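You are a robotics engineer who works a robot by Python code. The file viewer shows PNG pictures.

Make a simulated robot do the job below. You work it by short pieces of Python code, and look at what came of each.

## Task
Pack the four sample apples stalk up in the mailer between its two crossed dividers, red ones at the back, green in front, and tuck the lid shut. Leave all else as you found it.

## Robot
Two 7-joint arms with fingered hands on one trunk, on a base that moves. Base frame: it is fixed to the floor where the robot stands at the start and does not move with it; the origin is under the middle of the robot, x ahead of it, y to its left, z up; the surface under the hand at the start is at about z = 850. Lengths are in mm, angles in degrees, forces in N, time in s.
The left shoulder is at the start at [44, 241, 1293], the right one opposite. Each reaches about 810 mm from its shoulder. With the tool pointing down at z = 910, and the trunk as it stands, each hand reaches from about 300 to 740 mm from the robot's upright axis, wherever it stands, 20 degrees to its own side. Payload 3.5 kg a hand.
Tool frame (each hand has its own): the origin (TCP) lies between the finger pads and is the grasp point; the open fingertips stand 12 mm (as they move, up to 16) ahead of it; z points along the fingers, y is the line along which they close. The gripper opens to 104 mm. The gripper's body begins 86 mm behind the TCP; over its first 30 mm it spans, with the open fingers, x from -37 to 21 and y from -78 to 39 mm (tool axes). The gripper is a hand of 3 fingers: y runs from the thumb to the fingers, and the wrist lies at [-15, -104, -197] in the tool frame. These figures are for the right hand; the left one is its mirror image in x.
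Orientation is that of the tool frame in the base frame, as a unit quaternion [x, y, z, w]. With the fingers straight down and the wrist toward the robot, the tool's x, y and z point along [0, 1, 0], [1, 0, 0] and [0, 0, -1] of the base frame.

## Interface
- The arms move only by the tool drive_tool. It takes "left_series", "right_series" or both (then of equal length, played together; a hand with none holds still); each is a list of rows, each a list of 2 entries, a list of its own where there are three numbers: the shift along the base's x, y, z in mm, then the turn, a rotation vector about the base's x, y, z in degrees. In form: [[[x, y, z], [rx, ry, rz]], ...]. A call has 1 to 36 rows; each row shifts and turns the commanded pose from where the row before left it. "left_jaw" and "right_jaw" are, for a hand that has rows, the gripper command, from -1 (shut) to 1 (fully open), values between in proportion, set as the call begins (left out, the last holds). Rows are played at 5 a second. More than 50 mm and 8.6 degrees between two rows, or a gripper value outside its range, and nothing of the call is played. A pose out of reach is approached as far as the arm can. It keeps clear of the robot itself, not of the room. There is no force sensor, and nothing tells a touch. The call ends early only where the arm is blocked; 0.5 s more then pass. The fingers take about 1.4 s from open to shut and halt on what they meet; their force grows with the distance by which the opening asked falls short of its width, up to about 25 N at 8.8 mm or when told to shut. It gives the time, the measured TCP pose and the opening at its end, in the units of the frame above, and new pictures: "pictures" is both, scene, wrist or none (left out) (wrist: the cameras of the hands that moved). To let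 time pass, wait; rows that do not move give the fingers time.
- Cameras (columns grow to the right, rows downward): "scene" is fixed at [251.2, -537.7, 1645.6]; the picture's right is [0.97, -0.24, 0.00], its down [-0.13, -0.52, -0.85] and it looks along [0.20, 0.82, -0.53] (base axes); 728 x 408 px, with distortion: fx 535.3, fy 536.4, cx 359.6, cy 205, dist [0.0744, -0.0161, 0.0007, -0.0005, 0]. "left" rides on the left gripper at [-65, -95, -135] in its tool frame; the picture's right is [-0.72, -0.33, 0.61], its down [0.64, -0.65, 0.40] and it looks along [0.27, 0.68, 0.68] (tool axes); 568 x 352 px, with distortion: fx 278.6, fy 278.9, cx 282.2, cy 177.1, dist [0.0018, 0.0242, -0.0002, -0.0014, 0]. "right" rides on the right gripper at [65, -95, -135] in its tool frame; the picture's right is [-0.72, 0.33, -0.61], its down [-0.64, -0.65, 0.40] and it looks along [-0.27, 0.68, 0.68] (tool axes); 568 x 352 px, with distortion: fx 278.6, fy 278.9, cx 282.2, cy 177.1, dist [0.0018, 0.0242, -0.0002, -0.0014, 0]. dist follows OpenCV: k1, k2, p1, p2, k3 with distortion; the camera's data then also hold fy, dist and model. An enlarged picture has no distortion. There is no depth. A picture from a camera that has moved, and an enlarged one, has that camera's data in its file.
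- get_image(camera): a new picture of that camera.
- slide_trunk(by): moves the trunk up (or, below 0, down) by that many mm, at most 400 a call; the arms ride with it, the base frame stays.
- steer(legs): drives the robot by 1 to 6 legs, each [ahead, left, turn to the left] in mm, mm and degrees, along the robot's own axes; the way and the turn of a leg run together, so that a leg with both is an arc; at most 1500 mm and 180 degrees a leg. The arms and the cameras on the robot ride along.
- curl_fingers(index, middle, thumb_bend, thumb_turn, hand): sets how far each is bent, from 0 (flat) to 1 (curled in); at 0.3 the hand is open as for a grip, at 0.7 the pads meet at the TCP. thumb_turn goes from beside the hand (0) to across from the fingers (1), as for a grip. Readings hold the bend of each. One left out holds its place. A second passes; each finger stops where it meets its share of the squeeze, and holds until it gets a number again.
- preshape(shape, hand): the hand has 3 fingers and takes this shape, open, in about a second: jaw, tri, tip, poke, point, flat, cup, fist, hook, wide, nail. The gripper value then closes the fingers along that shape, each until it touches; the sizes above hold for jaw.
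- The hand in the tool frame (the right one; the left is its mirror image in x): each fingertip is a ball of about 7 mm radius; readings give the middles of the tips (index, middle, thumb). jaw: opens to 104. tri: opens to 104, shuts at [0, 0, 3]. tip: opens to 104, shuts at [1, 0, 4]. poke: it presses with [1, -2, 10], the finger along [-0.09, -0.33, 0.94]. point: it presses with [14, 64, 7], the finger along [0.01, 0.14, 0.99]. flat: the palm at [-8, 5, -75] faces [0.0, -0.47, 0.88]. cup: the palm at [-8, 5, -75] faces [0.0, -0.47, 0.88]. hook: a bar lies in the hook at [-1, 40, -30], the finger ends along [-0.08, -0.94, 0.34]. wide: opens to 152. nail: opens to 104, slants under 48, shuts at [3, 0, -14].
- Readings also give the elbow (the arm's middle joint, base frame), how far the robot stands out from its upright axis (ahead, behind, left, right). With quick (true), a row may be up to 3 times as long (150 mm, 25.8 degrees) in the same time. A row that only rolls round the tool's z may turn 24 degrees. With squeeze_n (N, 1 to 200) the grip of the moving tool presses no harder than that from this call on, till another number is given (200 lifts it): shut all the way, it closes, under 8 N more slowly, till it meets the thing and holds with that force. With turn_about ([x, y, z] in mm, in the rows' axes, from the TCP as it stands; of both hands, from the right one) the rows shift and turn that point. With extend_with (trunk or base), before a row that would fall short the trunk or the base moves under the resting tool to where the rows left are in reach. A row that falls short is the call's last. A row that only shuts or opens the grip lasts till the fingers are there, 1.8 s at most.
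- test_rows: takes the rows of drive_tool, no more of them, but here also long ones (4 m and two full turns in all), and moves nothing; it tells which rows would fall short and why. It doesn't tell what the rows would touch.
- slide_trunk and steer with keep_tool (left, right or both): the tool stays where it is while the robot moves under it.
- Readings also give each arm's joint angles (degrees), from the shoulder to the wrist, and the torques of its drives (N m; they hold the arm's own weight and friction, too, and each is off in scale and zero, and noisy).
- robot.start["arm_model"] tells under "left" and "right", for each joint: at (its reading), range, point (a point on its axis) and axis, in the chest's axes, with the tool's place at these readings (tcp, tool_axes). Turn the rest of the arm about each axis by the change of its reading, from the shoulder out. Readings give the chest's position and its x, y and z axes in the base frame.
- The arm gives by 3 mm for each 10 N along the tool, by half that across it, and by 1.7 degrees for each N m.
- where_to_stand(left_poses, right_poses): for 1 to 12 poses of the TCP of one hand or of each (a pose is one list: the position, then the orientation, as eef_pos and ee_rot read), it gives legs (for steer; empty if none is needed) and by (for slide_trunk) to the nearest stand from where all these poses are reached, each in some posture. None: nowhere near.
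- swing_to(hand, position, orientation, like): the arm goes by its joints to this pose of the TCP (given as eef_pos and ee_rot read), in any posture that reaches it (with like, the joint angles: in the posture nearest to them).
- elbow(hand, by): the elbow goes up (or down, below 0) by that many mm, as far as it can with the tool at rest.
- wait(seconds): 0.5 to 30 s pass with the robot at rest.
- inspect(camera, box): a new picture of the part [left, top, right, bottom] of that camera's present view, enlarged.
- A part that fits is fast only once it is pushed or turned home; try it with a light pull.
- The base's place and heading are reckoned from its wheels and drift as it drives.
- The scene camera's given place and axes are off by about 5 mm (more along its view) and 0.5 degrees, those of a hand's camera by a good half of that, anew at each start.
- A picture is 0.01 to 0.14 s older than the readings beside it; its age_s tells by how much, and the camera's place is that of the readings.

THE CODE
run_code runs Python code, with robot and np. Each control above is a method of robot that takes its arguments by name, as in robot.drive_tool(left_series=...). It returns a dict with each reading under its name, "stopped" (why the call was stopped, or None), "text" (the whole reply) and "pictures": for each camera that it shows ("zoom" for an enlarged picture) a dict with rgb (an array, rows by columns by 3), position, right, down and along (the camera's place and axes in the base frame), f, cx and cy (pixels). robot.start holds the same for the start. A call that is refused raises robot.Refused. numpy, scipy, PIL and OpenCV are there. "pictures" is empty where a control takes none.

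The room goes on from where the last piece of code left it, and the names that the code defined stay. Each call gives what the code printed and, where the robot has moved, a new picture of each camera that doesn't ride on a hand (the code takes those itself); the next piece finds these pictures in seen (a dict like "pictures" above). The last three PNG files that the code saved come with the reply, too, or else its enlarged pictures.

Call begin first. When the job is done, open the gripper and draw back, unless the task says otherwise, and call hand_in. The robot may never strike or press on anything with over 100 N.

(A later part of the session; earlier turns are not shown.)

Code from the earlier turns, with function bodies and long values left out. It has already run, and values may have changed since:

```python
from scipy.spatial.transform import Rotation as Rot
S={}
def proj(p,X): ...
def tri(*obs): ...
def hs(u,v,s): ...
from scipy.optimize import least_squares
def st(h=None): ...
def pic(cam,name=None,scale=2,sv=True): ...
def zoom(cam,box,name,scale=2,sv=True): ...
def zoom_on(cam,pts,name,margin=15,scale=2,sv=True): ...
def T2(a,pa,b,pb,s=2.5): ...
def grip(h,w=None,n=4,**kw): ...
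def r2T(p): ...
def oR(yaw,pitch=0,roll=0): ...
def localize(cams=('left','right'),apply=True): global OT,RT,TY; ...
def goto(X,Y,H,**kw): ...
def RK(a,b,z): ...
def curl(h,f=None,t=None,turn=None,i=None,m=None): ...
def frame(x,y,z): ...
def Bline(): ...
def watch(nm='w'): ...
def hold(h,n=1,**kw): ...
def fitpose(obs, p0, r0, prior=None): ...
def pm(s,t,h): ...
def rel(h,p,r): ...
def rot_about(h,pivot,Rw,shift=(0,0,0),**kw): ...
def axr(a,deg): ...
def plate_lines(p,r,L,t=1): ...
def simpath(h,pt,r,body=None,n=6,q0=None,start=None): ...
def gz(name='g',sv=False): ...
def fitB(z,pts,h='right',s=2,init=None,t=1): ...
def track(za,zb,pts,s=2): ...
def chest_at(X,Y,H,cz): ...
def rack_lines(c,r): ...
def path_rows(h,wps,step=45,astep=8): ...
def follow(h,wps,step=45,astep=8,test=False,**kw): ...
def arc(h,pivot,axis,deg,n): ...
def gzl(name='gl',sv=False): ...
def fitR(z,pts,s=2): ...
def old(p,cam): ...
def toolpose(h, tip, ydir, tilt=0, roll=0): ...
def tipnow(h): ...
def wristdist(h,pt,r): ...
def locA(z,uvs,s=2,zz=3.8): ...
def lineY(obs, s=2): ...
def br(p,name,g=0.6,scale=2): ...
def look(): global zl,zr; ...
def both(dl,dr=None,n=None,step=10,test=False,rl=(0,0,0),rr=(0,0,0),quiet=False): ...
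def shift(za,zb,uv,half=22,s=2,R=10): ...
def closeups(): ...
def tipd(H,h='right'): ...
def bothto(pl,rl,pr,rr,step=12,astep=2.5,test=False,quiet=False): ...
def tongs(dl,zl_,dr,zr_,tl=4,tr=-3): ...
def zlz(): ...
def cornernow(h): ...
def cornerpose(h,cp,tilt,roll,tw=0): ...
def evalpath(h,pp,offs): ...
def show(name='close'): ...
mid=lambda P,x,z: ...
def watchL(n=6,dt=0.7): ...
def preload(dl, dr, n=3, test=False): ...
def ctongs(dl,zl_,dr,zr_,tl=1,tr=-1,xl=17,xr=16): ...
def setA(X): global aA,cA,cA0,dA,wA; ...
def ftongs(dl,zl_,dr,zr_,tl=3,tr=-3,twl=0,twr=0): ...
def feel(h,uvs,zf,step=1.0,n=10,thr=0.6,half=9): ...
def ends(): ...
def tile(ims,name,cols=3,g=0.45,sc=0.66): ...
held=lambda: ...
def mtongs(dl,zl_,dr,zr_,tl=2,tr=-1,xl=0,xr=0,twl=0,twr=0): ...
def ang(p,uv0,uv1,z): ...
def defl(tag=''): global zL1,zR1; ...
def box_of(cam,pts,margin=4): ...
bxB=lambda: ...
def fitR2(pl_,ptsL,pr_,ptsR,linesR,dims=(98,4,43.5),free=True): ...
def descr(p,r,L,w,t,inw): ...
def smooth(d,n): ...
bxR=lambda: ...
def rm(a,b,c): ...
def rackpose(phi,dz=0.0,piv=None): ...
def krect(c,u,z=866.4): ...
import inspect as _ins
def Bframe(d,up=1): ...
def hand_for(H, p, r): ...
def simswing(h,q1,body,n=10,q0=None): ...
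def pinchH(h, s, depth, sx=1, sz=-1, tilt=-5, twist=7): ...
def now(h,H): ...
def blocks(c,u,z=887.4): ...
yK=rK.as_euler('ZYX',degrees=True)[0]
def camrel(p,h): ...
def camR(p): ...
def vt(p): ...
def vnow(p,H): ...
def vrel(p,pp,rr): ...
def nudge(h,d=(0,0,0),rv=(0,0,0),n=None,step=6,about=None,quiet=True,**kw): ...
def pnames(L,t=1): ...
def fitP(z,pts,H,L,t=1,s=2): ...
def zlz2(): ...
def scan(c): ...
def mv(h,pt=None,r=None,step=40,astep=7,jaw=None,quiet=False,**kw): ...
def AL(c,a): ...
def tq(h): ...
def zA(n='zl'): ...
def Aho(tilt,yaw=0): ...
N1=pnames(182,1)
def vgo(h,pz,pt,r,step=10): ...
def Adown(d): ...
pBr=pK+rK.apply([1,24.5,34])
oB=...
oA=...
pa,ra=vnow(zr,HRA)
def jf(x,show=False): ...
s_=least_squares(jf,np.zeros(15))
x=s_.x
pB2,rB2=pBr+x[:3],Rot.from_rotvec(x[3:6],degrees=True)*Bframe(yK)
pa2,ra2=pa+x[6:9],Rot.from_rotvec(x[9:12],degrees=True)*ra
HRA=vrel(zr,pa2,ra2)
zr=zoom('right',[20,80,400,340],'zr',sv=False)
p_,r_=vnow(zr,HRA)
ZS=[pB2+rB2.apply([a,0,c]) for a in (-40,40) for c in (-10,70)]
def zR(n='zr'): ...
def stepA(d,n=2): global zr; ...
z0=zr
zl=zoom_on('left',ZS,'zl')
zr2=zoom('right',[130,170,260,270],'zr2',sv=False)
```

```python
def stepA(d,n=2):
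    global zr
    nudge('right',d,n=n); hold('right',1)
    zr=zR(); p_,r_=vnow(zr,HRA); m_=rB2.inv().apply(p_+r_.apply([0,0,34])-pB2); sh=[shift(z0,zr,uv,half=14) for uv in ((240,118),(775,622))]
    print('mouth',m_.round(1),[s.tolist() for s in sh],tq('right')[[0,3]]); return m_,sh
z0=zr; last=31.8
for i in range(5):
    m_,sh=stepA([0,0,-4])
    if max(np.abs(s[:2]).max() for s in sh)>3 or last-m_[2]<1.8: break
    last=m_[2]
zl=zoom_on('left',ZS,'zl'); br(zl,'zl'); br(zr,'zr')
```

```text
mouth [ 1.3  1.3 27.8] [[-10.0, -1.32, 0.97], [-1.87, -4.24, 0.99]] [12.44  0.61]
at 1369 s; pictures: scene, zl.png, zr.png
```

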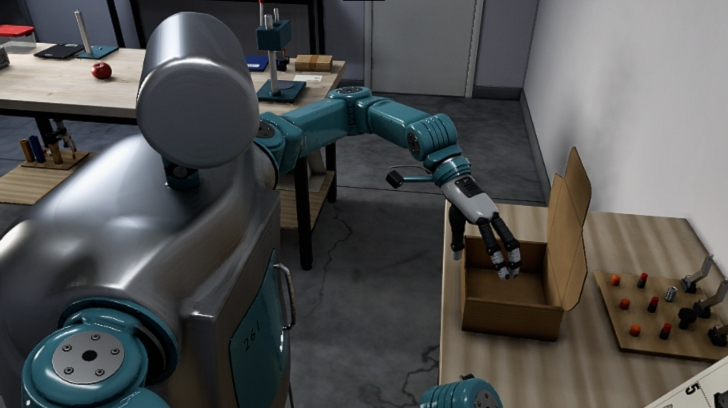

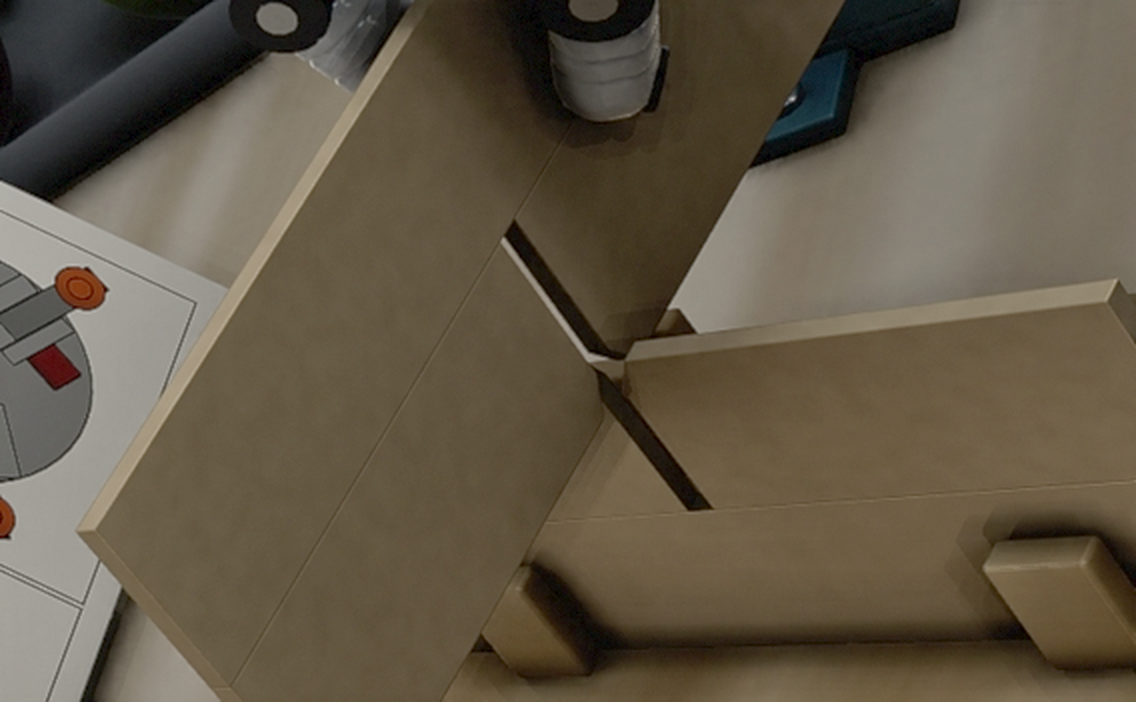

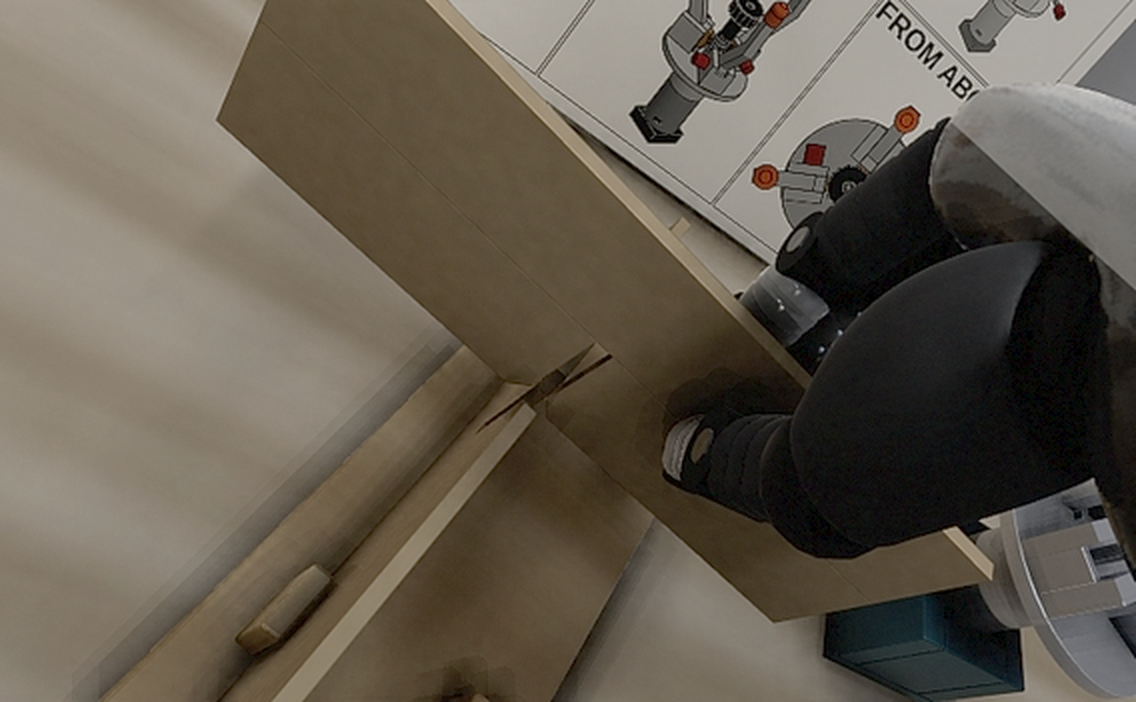

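```python
print(S['right_fingertips'])
HRA=fitP(zr,dict(a=(217,120),b=(503,382),c=(549,420),k=(595,341),d=(610,356),e=(775,622),g=(991,581)),HRA,182,t=1)
p_,r_=vnow(zr,HRA); m_=rB2.inv().apply(p_+r_.apply([0,0,34])-pB2); print(m_,(rB2.inv()*r_).as_matrix())
z0=zr; last=m_[2]
for i in range(4):
    m_,sh=stepA(rB2.apply([-0.5*m_[0],-0.5*m_[1],-3.5]))
    if max(np.abs(s[:2]).max() for s in sh)>4 or last-m_[2]<1.5: break
    last=m_[2]
zl=zoom_on('left',ZS,'zl'); br(zl,'zl'); br(zr,'zr')
```

```text
[[6.3, 6.8, 3.8], [-11.2, 6.1, 3.5], [0.0, -6.5, 2.9]]
fit rms 0.83 max 2.2
in hand: centre [29.25  3.67  6.41] long [-1.   -0.09  0.02] width [ 0.03 -0.08  1.  ] | T [623.91  -1.02 959.49] [-104.02    1.17 -179.74]
[ 0.67  1.8  28.35] [[ 0.02 -1.    0.01]
 [-1.   -0.02  0.02]
 [-0.02 -0.01 -1.  ]]
mouth [-2.   0.1 25.2] [[-2.1, -2.06, 0.99], [-1.54, -1.2, 0.98]] [12.75  0.82]
mouth [-0.1 -0.2 21.7] [[1.23, -2.84, 0.98], [-1.2, 1.97, 0.98]] [12.5   0.79]
mouth [ 0.1  0.5 17.6] [[1.22, -2.83, 0.98], [-1.2, 1.96, 0.97]] [12.48  0.47]
mouth [ 0.7 -0.4 14.3] [[1.17, -2.78, 0.98], [-1.45, 2.08, 0.96]] [12.21  0.83]
at 1373 s; pictures: scene, zl.png, zr.png
```

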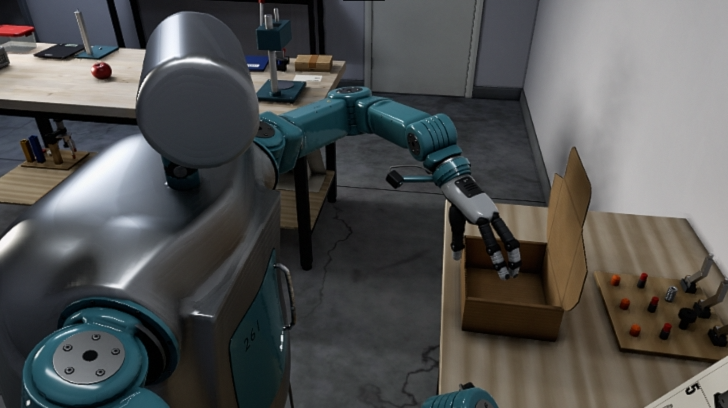

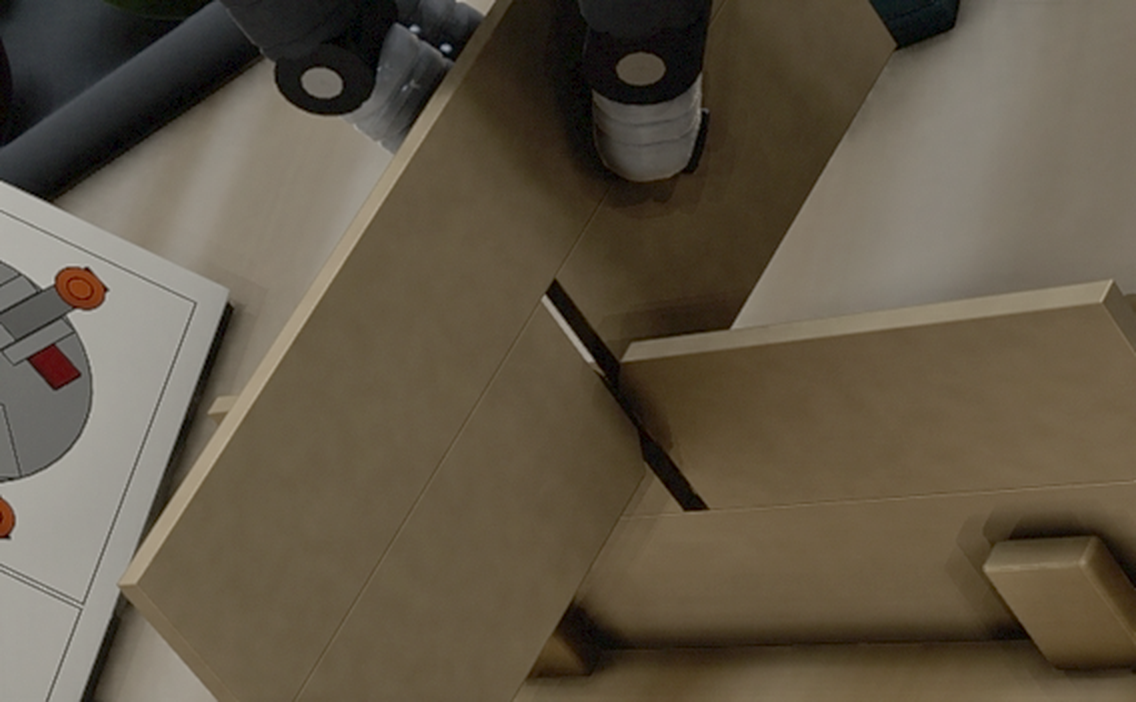

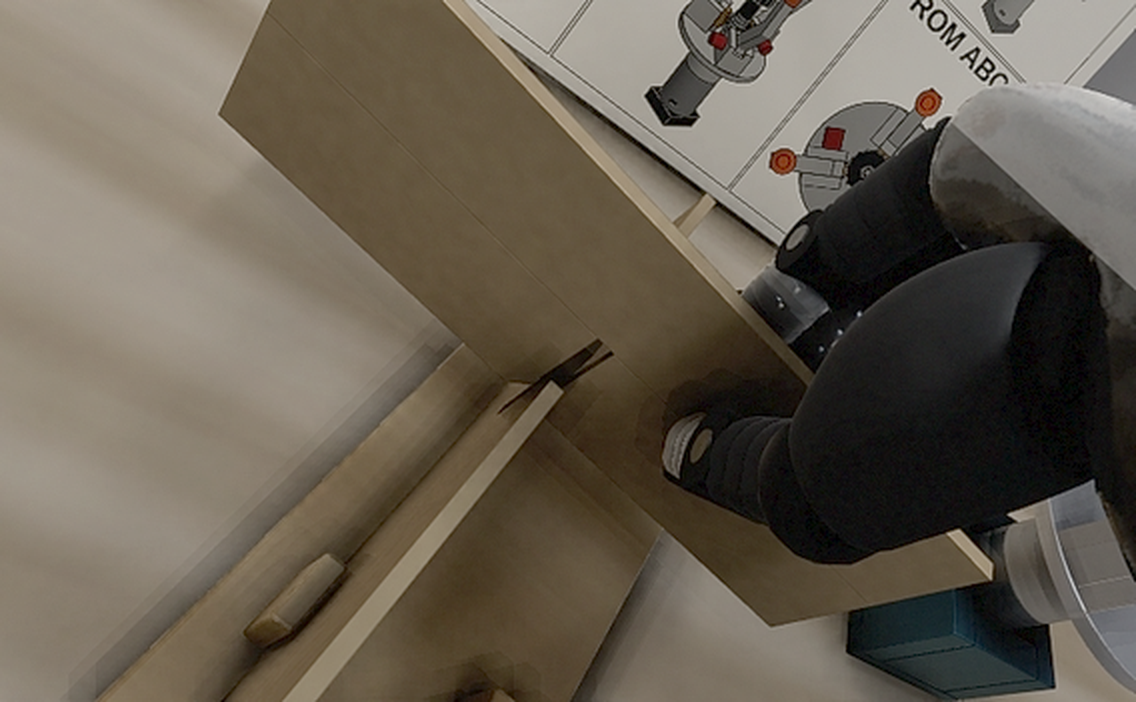

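```python
z0=zr
for i in range(8):
    m_,sh=stepA(rB2.apply([-0.3*m_[0],-0.3*m_[1],-4]))
    if max(np.abs(s[:2]).max() for s in sh)>5 or last-m_[2]<1.5: break
    last=m_[2]
zl=zoom_on('left',ZS,'zl'); br(zl,'zl'); br(zr,'zr')
```

```text
mouth [ 1.4  1.  10.1] [[-0.01, 0.01, 1.0], [0.01, 0.0, 1.0]] [12.68  1.08]
mouth [-1.7  0.6  5.9] [[0.1, -0.04, 0.99], [-0.02, 0.05, 0.99]] [13.29  0.8 ]
mouth [1.  0.3 2.7] [[10.0, -6.07, 0.89], [-1.99, 4.25, 0.98]] [12.45  1.26]
at 1377 s; pictures: scene, zl.png, zr.png
```

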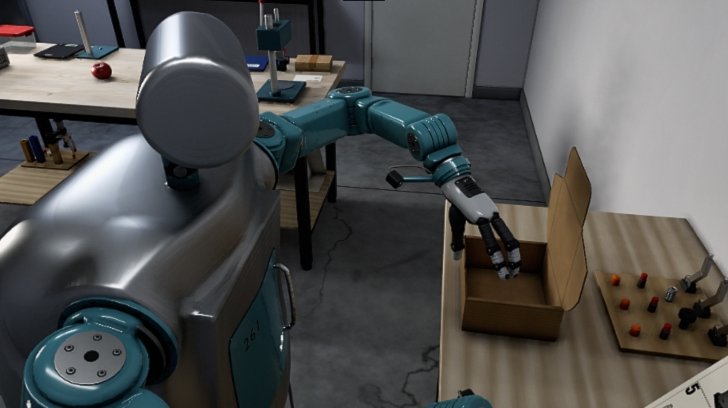

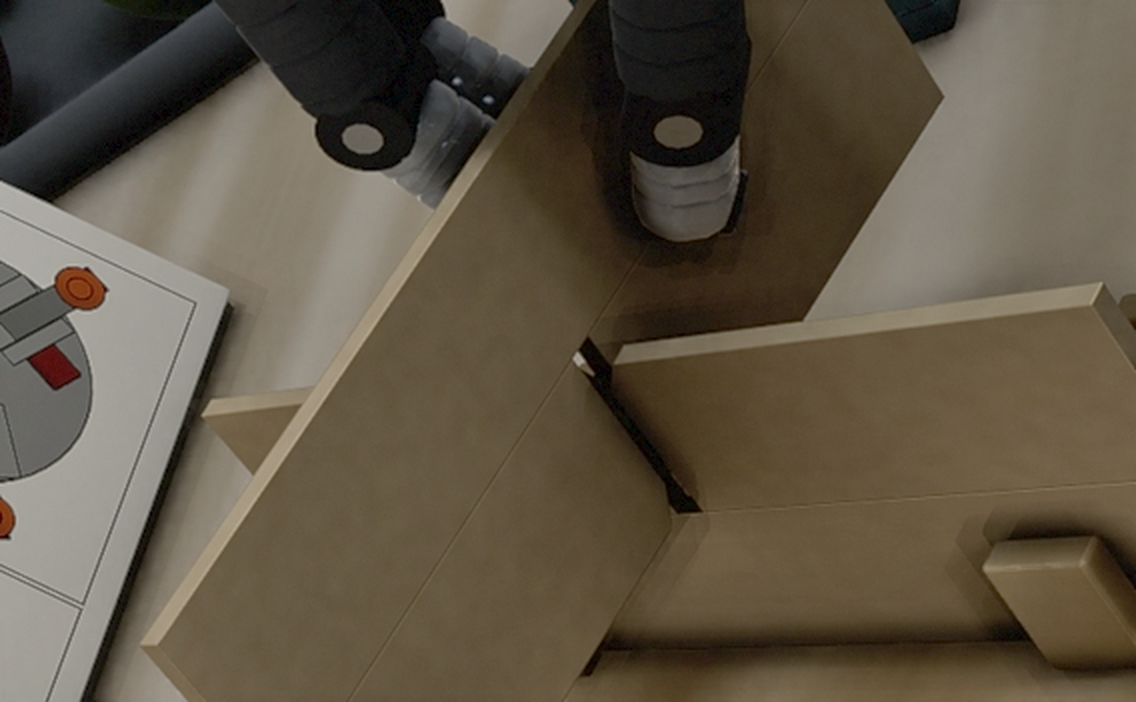

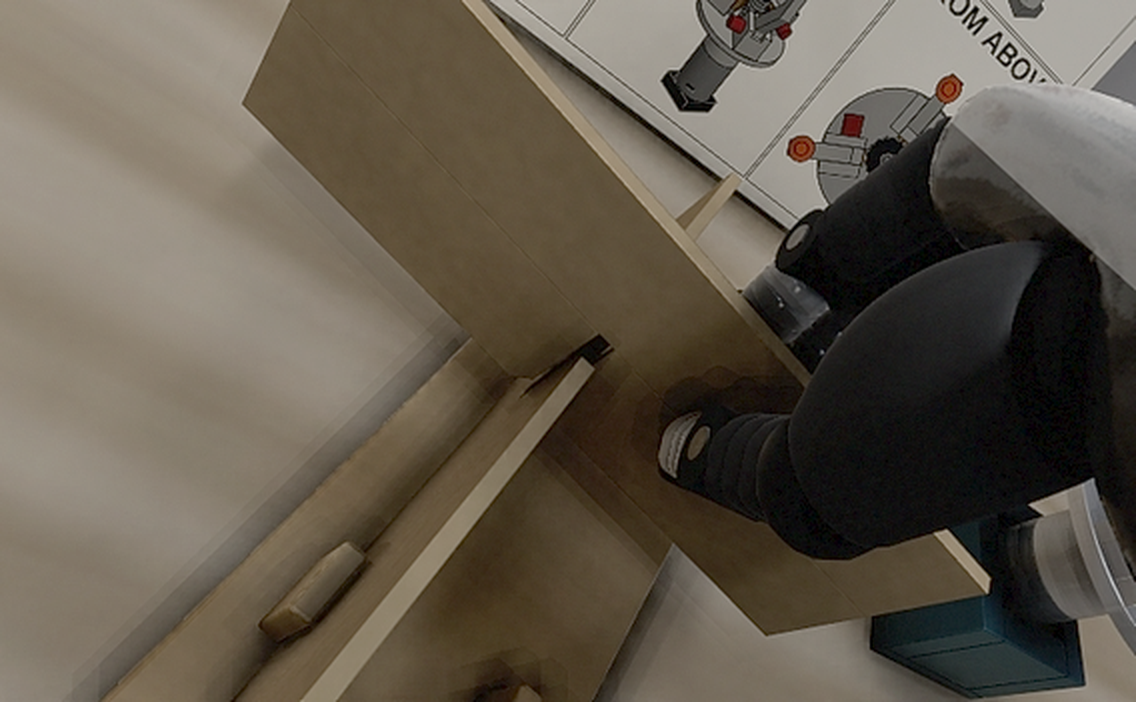

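```python
print(S['right_fingertips'])
HRA=fitP(zr,dict(a=(243,103),b=(512,376),k=(600,335),d=(613,349),e=(765,635),g=(986,592)),HRA,182,t=1)
p_,r_=vnow(zr,HRA); m_=rB2.inv().apply(p_+r_.apply([0,0,34])-pB2); print(m_,(rB2.inv()*r_).as_matrix())
def stepA(d,n=2):
    global zr
    nudge('right',d,n=n); hold('right',1)
    zr=zR(); p_,r_=vnow(zr,HRA); m_=rB2.inv().apply(p_+r_.apply([0,0,34])-pB2); sh=[shift(z0,zr,uv,half=14) for uv in ((250,102),(765,625))]
    print('mouth',m_.round(1),[s.tolist() for s in sh],tq('right')[[0,3]]); return m_,sh
z0=zr; last=m_[2]
for i in range(4):
    m_,sh=stepA([0,0,-3.5])
    if max(np.abs(s[:2]).max() for s in sh)>8 or last-m_[2]<1.0: break
    last=m_[2]
zl=zoom_on('left',ZS,'zl'); br(zl,'zl'); br(zr,'zr')
```

```text
[[5.9, 8.3, 4.4], [-11.4, 5.6, 3.8], [1.1, -8.7, 3.2]]
fit rms 0.53 max 1.0
in hand: centre [29.03  5.88  6.65] long [-0.99 -0.15  0.03] width [ 0.04 -0.09  0.99] | T [626.01  -3.09 933.73] [-107.39    1.83  179.12]
[2.66 0.73 2.61] [[-0.04 -1.   -0.01]
 [-1.    0.04  0.03]
 [-0.03  0.01 -1.  ]]
mouth [ 1.5 -0.1 -2.1] [[1.19, -0.29, 0.99], [-0.12, 0.24, 0.99]] [12.68  0.69]
mouth [ 1.8  0.3 -5.7] [[-0.29, 0.22, 0.98], [-0.15, 0.38, 0.98]] [12.69  1.33]
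mouth [ 2.1  0.7 -8. ] [[-0.3, 0.26, 0.98], [-0.17, 0.4, 0.98]] [12.95  1.64]
mouth [  1.6  -0.2 -12. ] [[-2.09, 1.75, 0.99], [0.98, -1.01, 0.99]] [12.64  1.55]
at 1381 s; pictures: scene, zl.png, zr.png
```

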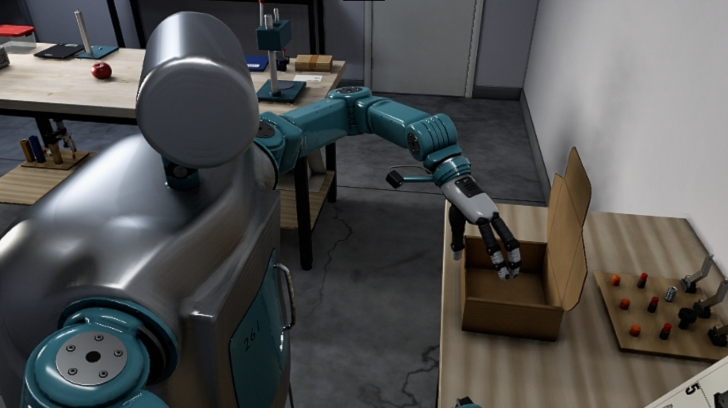

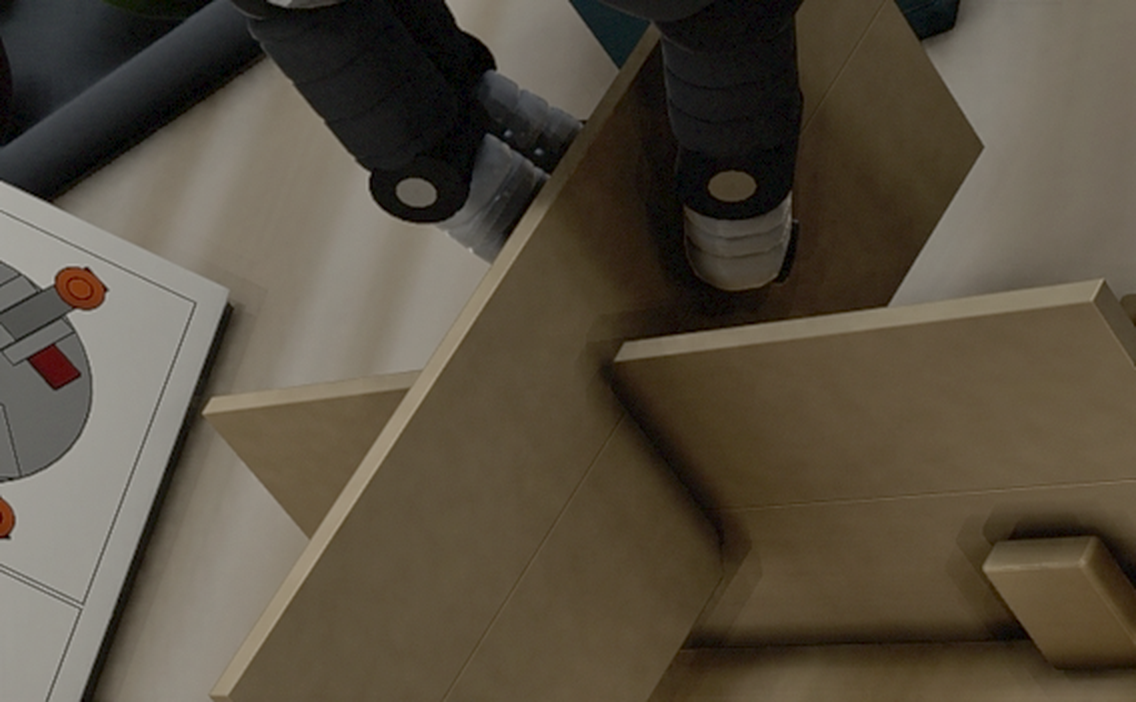

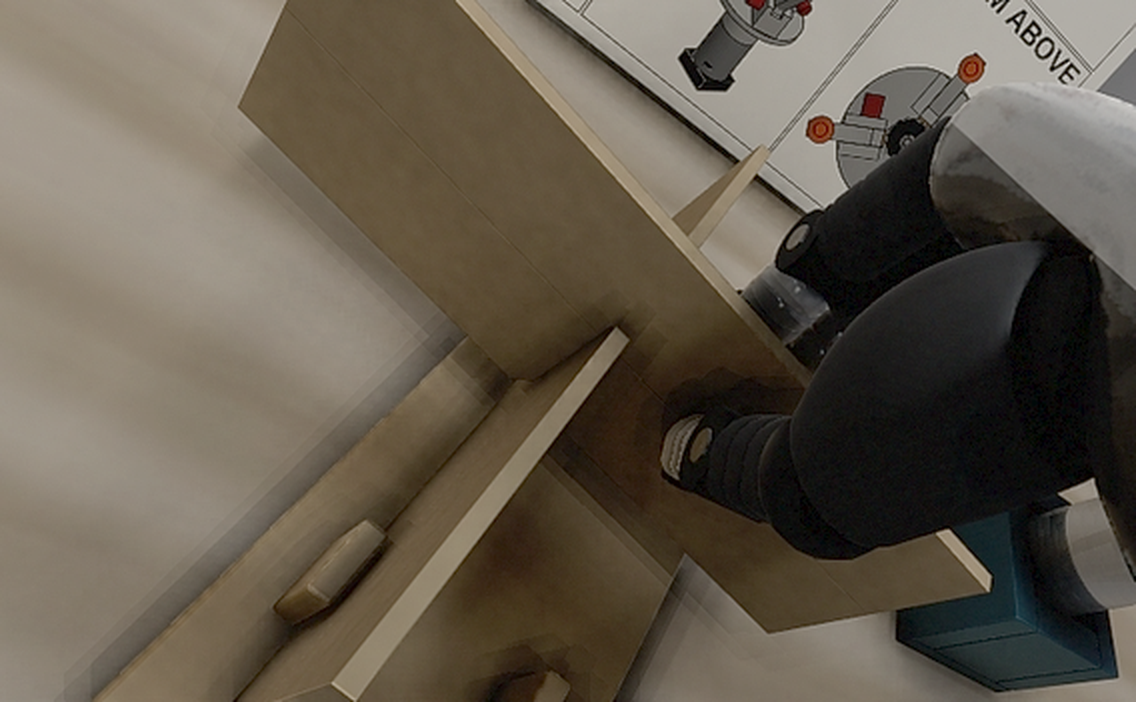

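```python
z0=zr
for i in range(5):
    m_,sh=stepA([0,0,-min(4.5,m_[2]+32.5)])
    if max(np.abs(s[:2]).max() for s in sh)>8 or last-m_[2]<1.0 or m_[2]<-31.5: break
    last=m_[2]
zl=zoom_on('left',[pB2+[a,b,c] for a in (-80,80) for b in (-90,90) for c in (-34,40)],'zl'); br(zl,'zl'); br(zr,'zr')
```

```text
mouth [  2.   -0.5 -16.1] [[-0.25, -0.06, 0.99], [-0.0, -0.05, 0.99]] [12.53  0.88]
mouth [  0.6   0.5 -21.9] [[-0.27, -0.02, 0.98], [-0.02, -0.03, 0.98]] [13.07  1.4 ]
mouth [  1.4   0.3 -23. ] [[-0.31, -0.03, 0.97], [0.01, -0.02, 0.94]] [12.83  1.16]
mouth [  2.4   0.5 -30.9] [[-0.44, -0.04, 0.94], [0.07, 0.04, 0.84]] [12.71  1.55]
mouth [  2.3   1.3 -30.1] [[2.9, 4.79, 0.87], [2.42, 3.13, 0.85]] [12.45  1.35]
at 1386 s; pictures: scene, zl.png, zr.png
```

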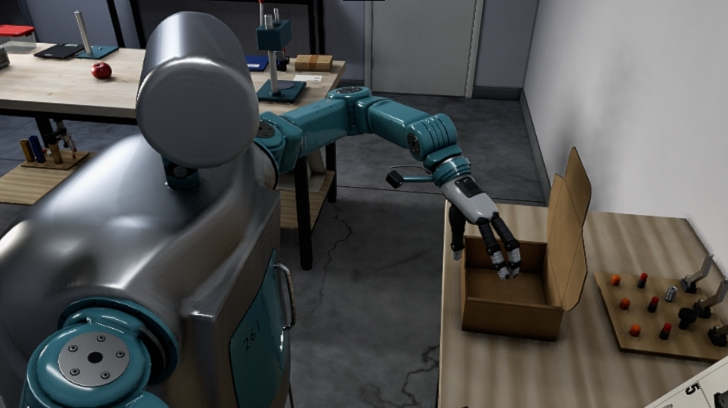

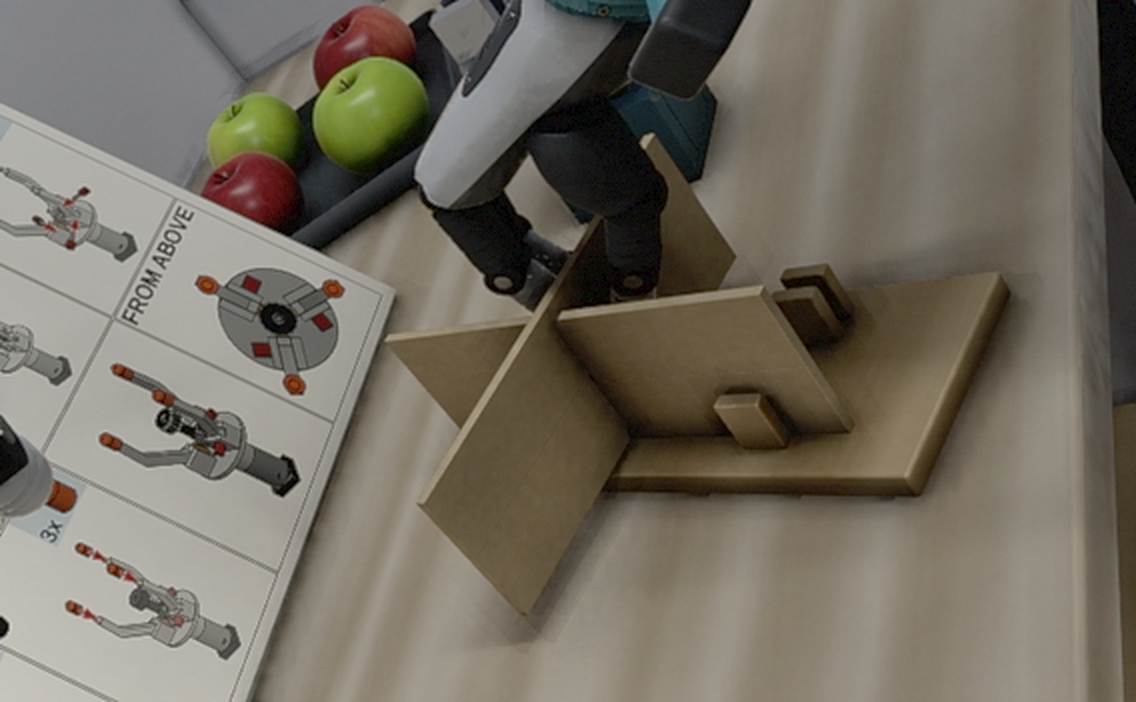

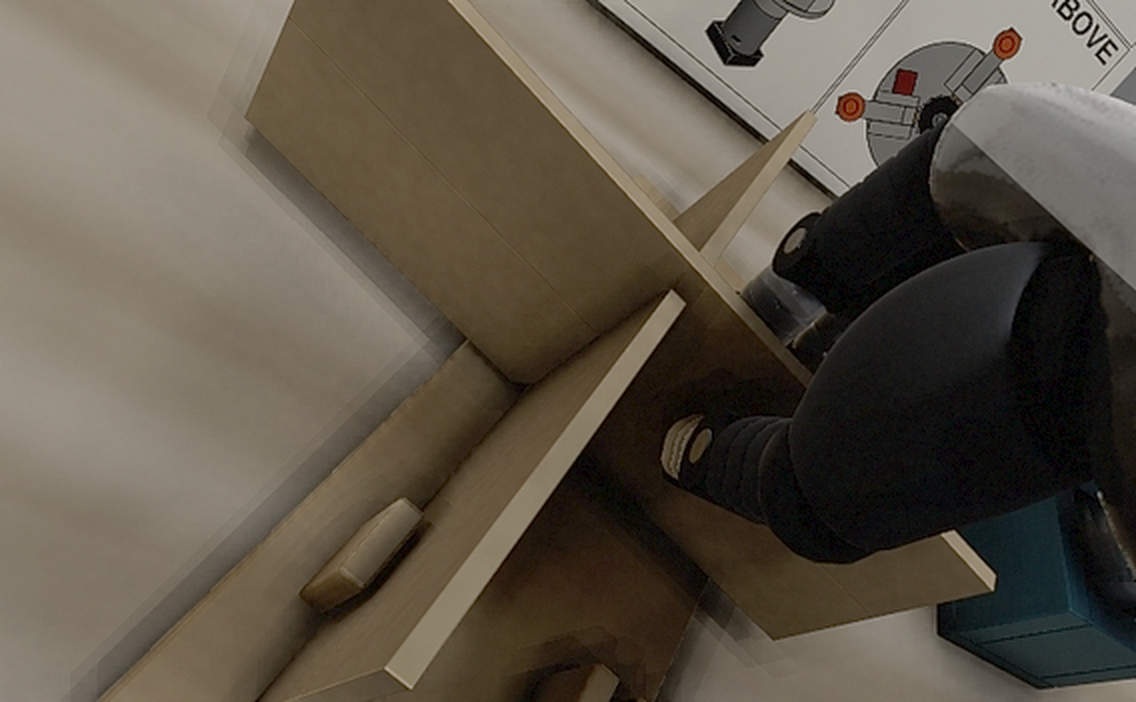

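```python
grip('right',28,n=3); nudge('right',[0,-2,70],step=12); hold('right',2)
zr=zoom('right',[20,120,400,352],'zr',sv=False); br(zr,'zr')
zl=zoom_on('left',[pB2+[a,b,c] for a in (-50,50) for b in (-50,50) for c in (-34,40)],'zl'); br(zl,'zl')
```

```text
right w 29.9 [[6.2, 21.2, 2.6], [-10.8, 20.9, 4.8], [-0.3, -21.5, 4.3]] [0.6, 0.59, 0.59, 1.0] None
at 1390 s; pictures: scene, zr.png, zl.png
```

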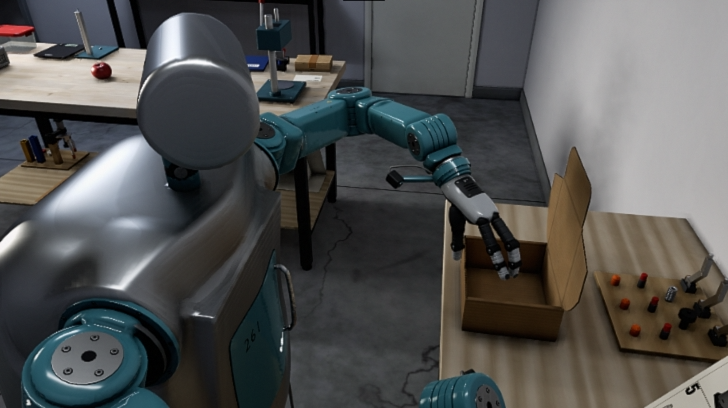

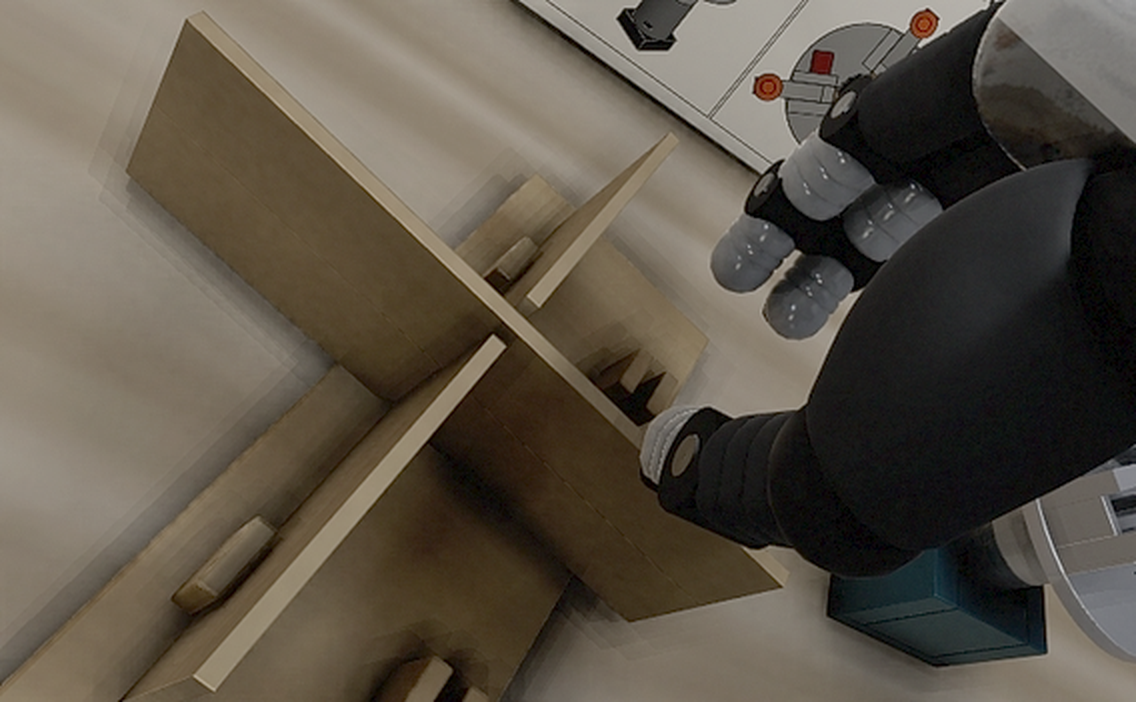

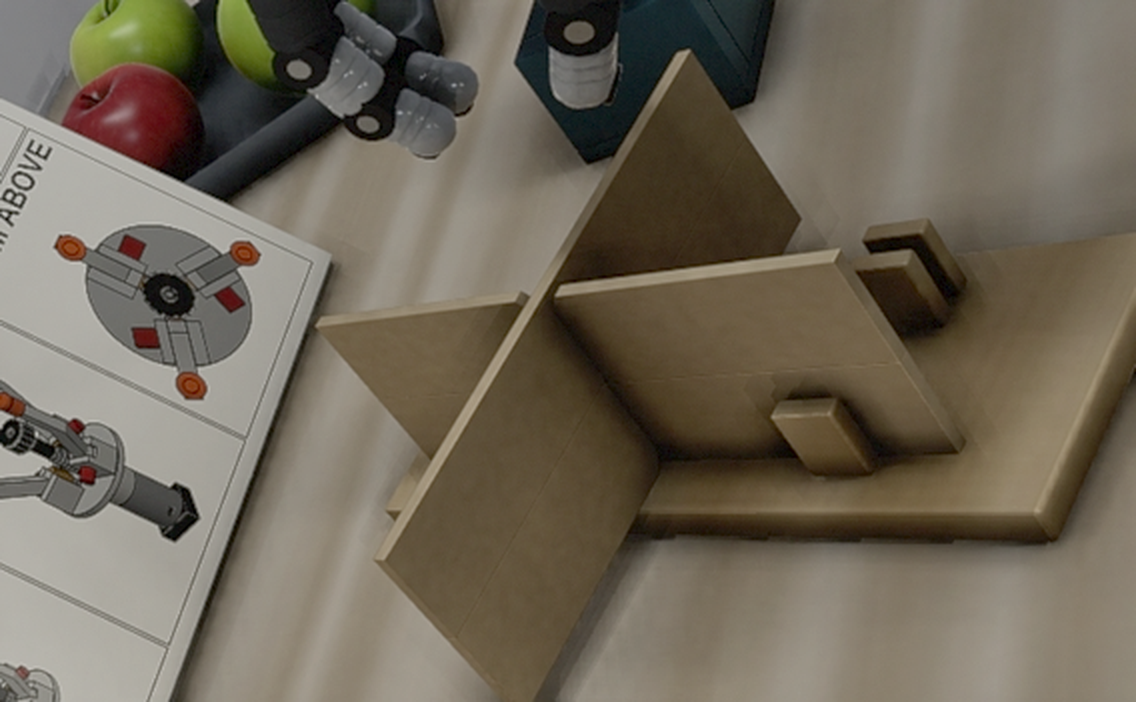

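```python
mv('right',r2T([490,-190,1080]),oR(15,5)); mv('left',r2T([490,190,1080]),oR(-15,5))
localize(); 
goto(30,517,0); st(); hold('left',1)
MB=[[x,y,z] for x in (510,700) for y in (405,630) for z in (855,955)]
m1=zoom_on('left',MB,'m1'); br(m1,'m1'); m2=zoom_on('right',MB,'m2'); br(m2,'m2')
m3=zoom('scene',[440,140,620,350],'m3',sv=False); br(m3,'m3')
```

```text
right T [ 577.3  -55.2 1079.8] ypr [15.4  5.5  0.1] w 29.9 q [88, 58, -74, 125, 58, -74, 54] elb [ 335. -347. 1217.] stop None
left T [ 573.9  323.5 1080.9] ypr [-14.6   4.9   0.1] w 100.7 q [84, 56, -69, 124, 58, -77, 53] elb [ 330.  609. 1208.] stop None
drift [-1.02 -1.36  0.11 -1.52] n [1727, 2520] rms 0.3429249633434991
base T [ 32.08 516.36] -0.6561212316003946 out [565.0, 240.0, 541.0, 547.0] chest z 1236.7
left T [ 520.7  701.1 1079.5] ypr [-15.9   4.9   0.2] w 100.7 q [84, 56, -69, 125, 58, -77, 53] elb [ 283.  991. 1208.] stop None
right T [ 517.6  321.3 1078. ] ypr [14.1  5.4  0.1] w 29.9 q [88, 57, -74, 125, 58, -74, 54] elb [ 266.   35. 1215.] stop None
at 1396 s; pictures: scene, m1.png, m2.png, m3.png
```

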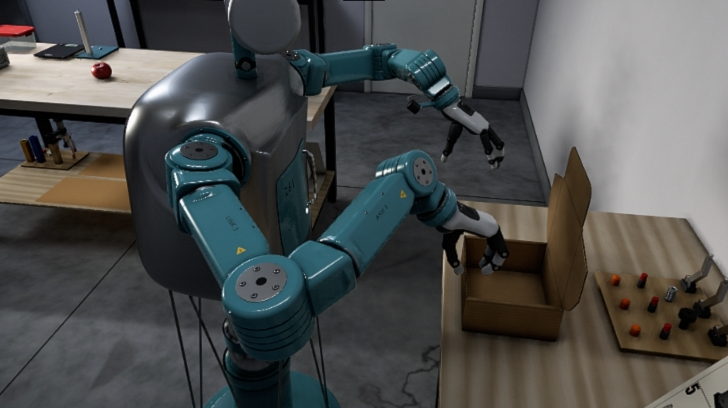

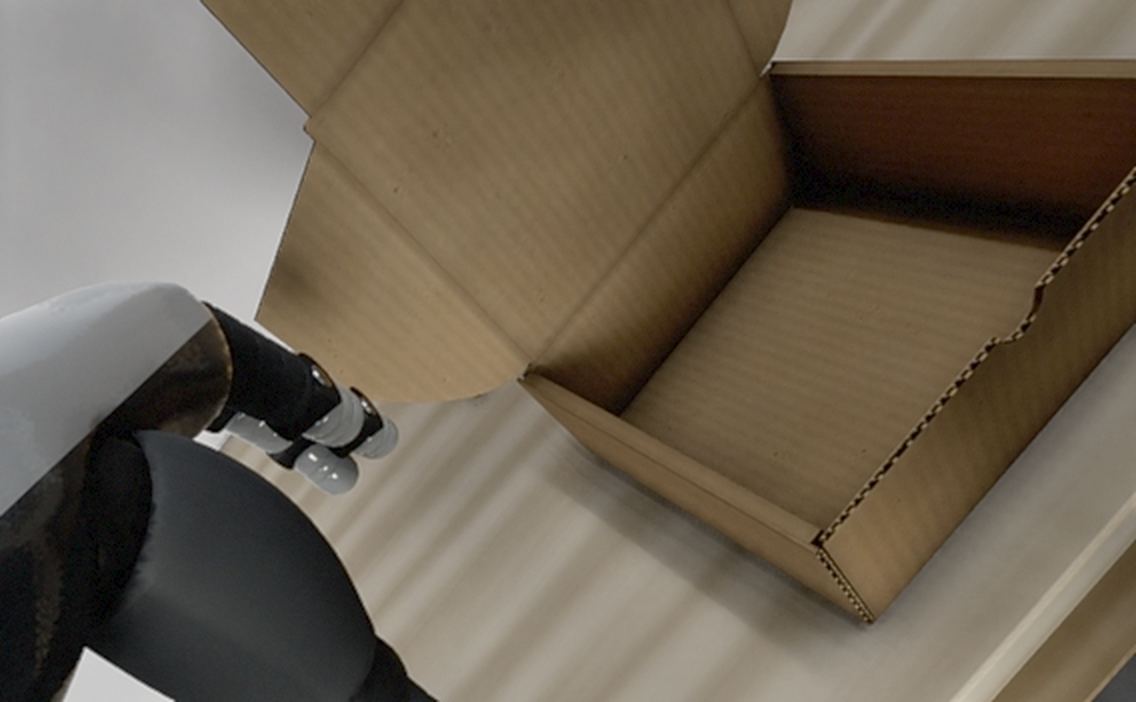

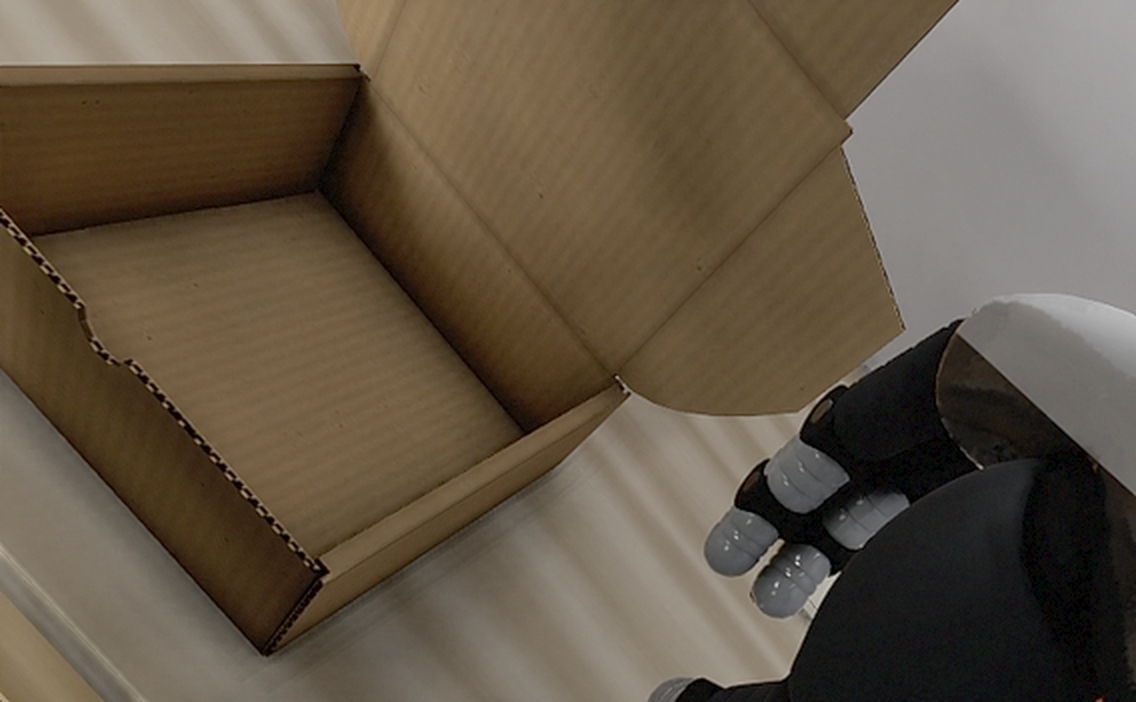

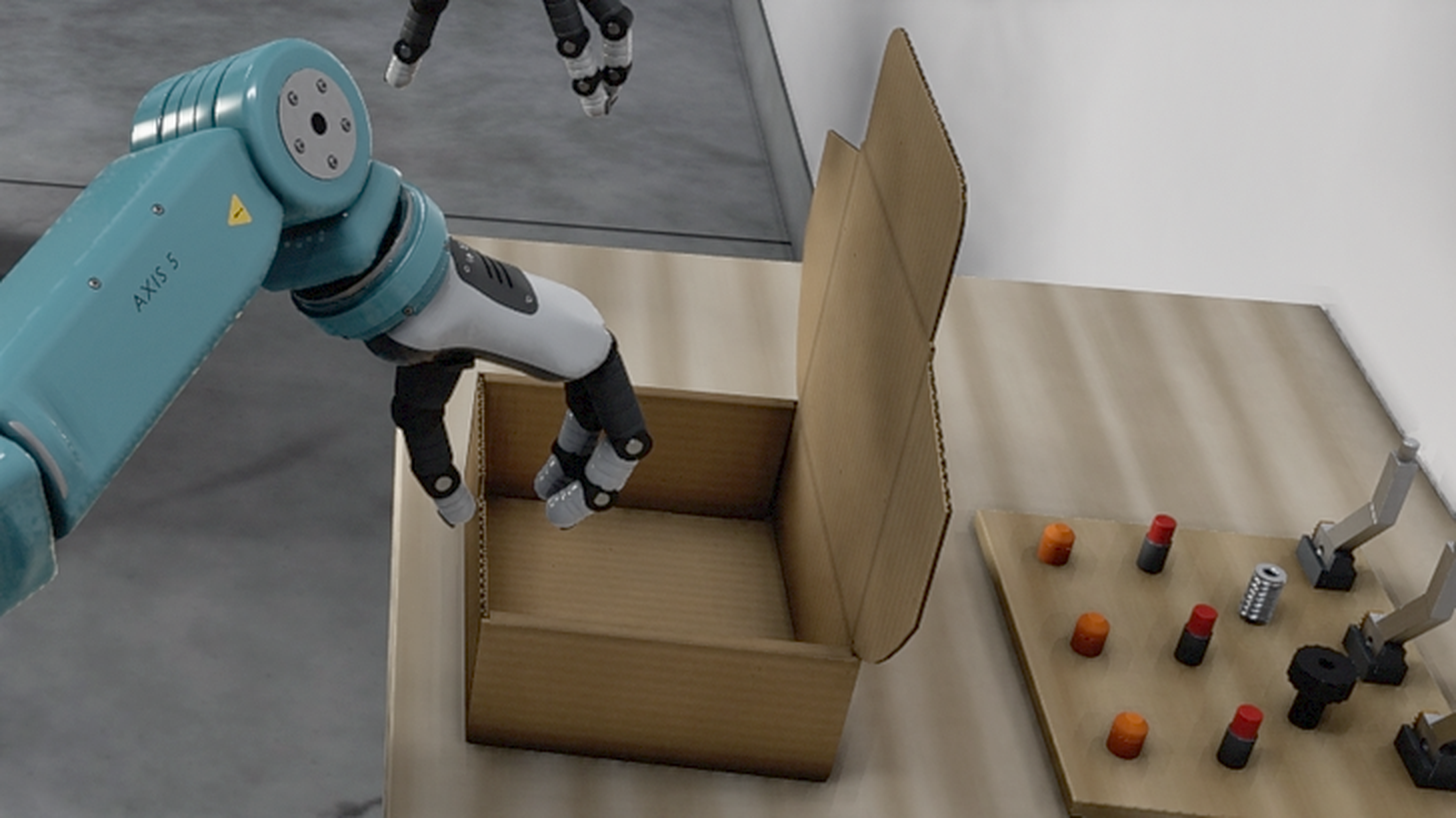

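```python
m4=zoom('left',[330,0,568,250],'m4',sv=False); br(m4,'m4')
m5=zoom('right',[0,0,238,250],'m5',sv=False); br(m5,'m5')
pl=pic('left','pl'); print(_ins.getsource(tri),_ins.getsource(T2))
```

```text
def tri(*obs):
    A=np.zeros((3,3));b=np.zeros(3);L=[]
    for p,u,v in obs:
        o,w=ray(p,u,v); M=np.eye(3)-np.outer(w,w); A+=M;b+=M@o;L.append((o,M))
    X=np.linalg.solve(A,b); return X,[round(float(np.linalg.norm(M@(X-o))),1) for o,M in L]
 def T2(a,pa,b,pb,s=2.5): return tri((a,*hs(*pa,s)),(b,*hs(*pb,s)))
at 1396 s; pictures: m4.png, m5.png, pl.png
```

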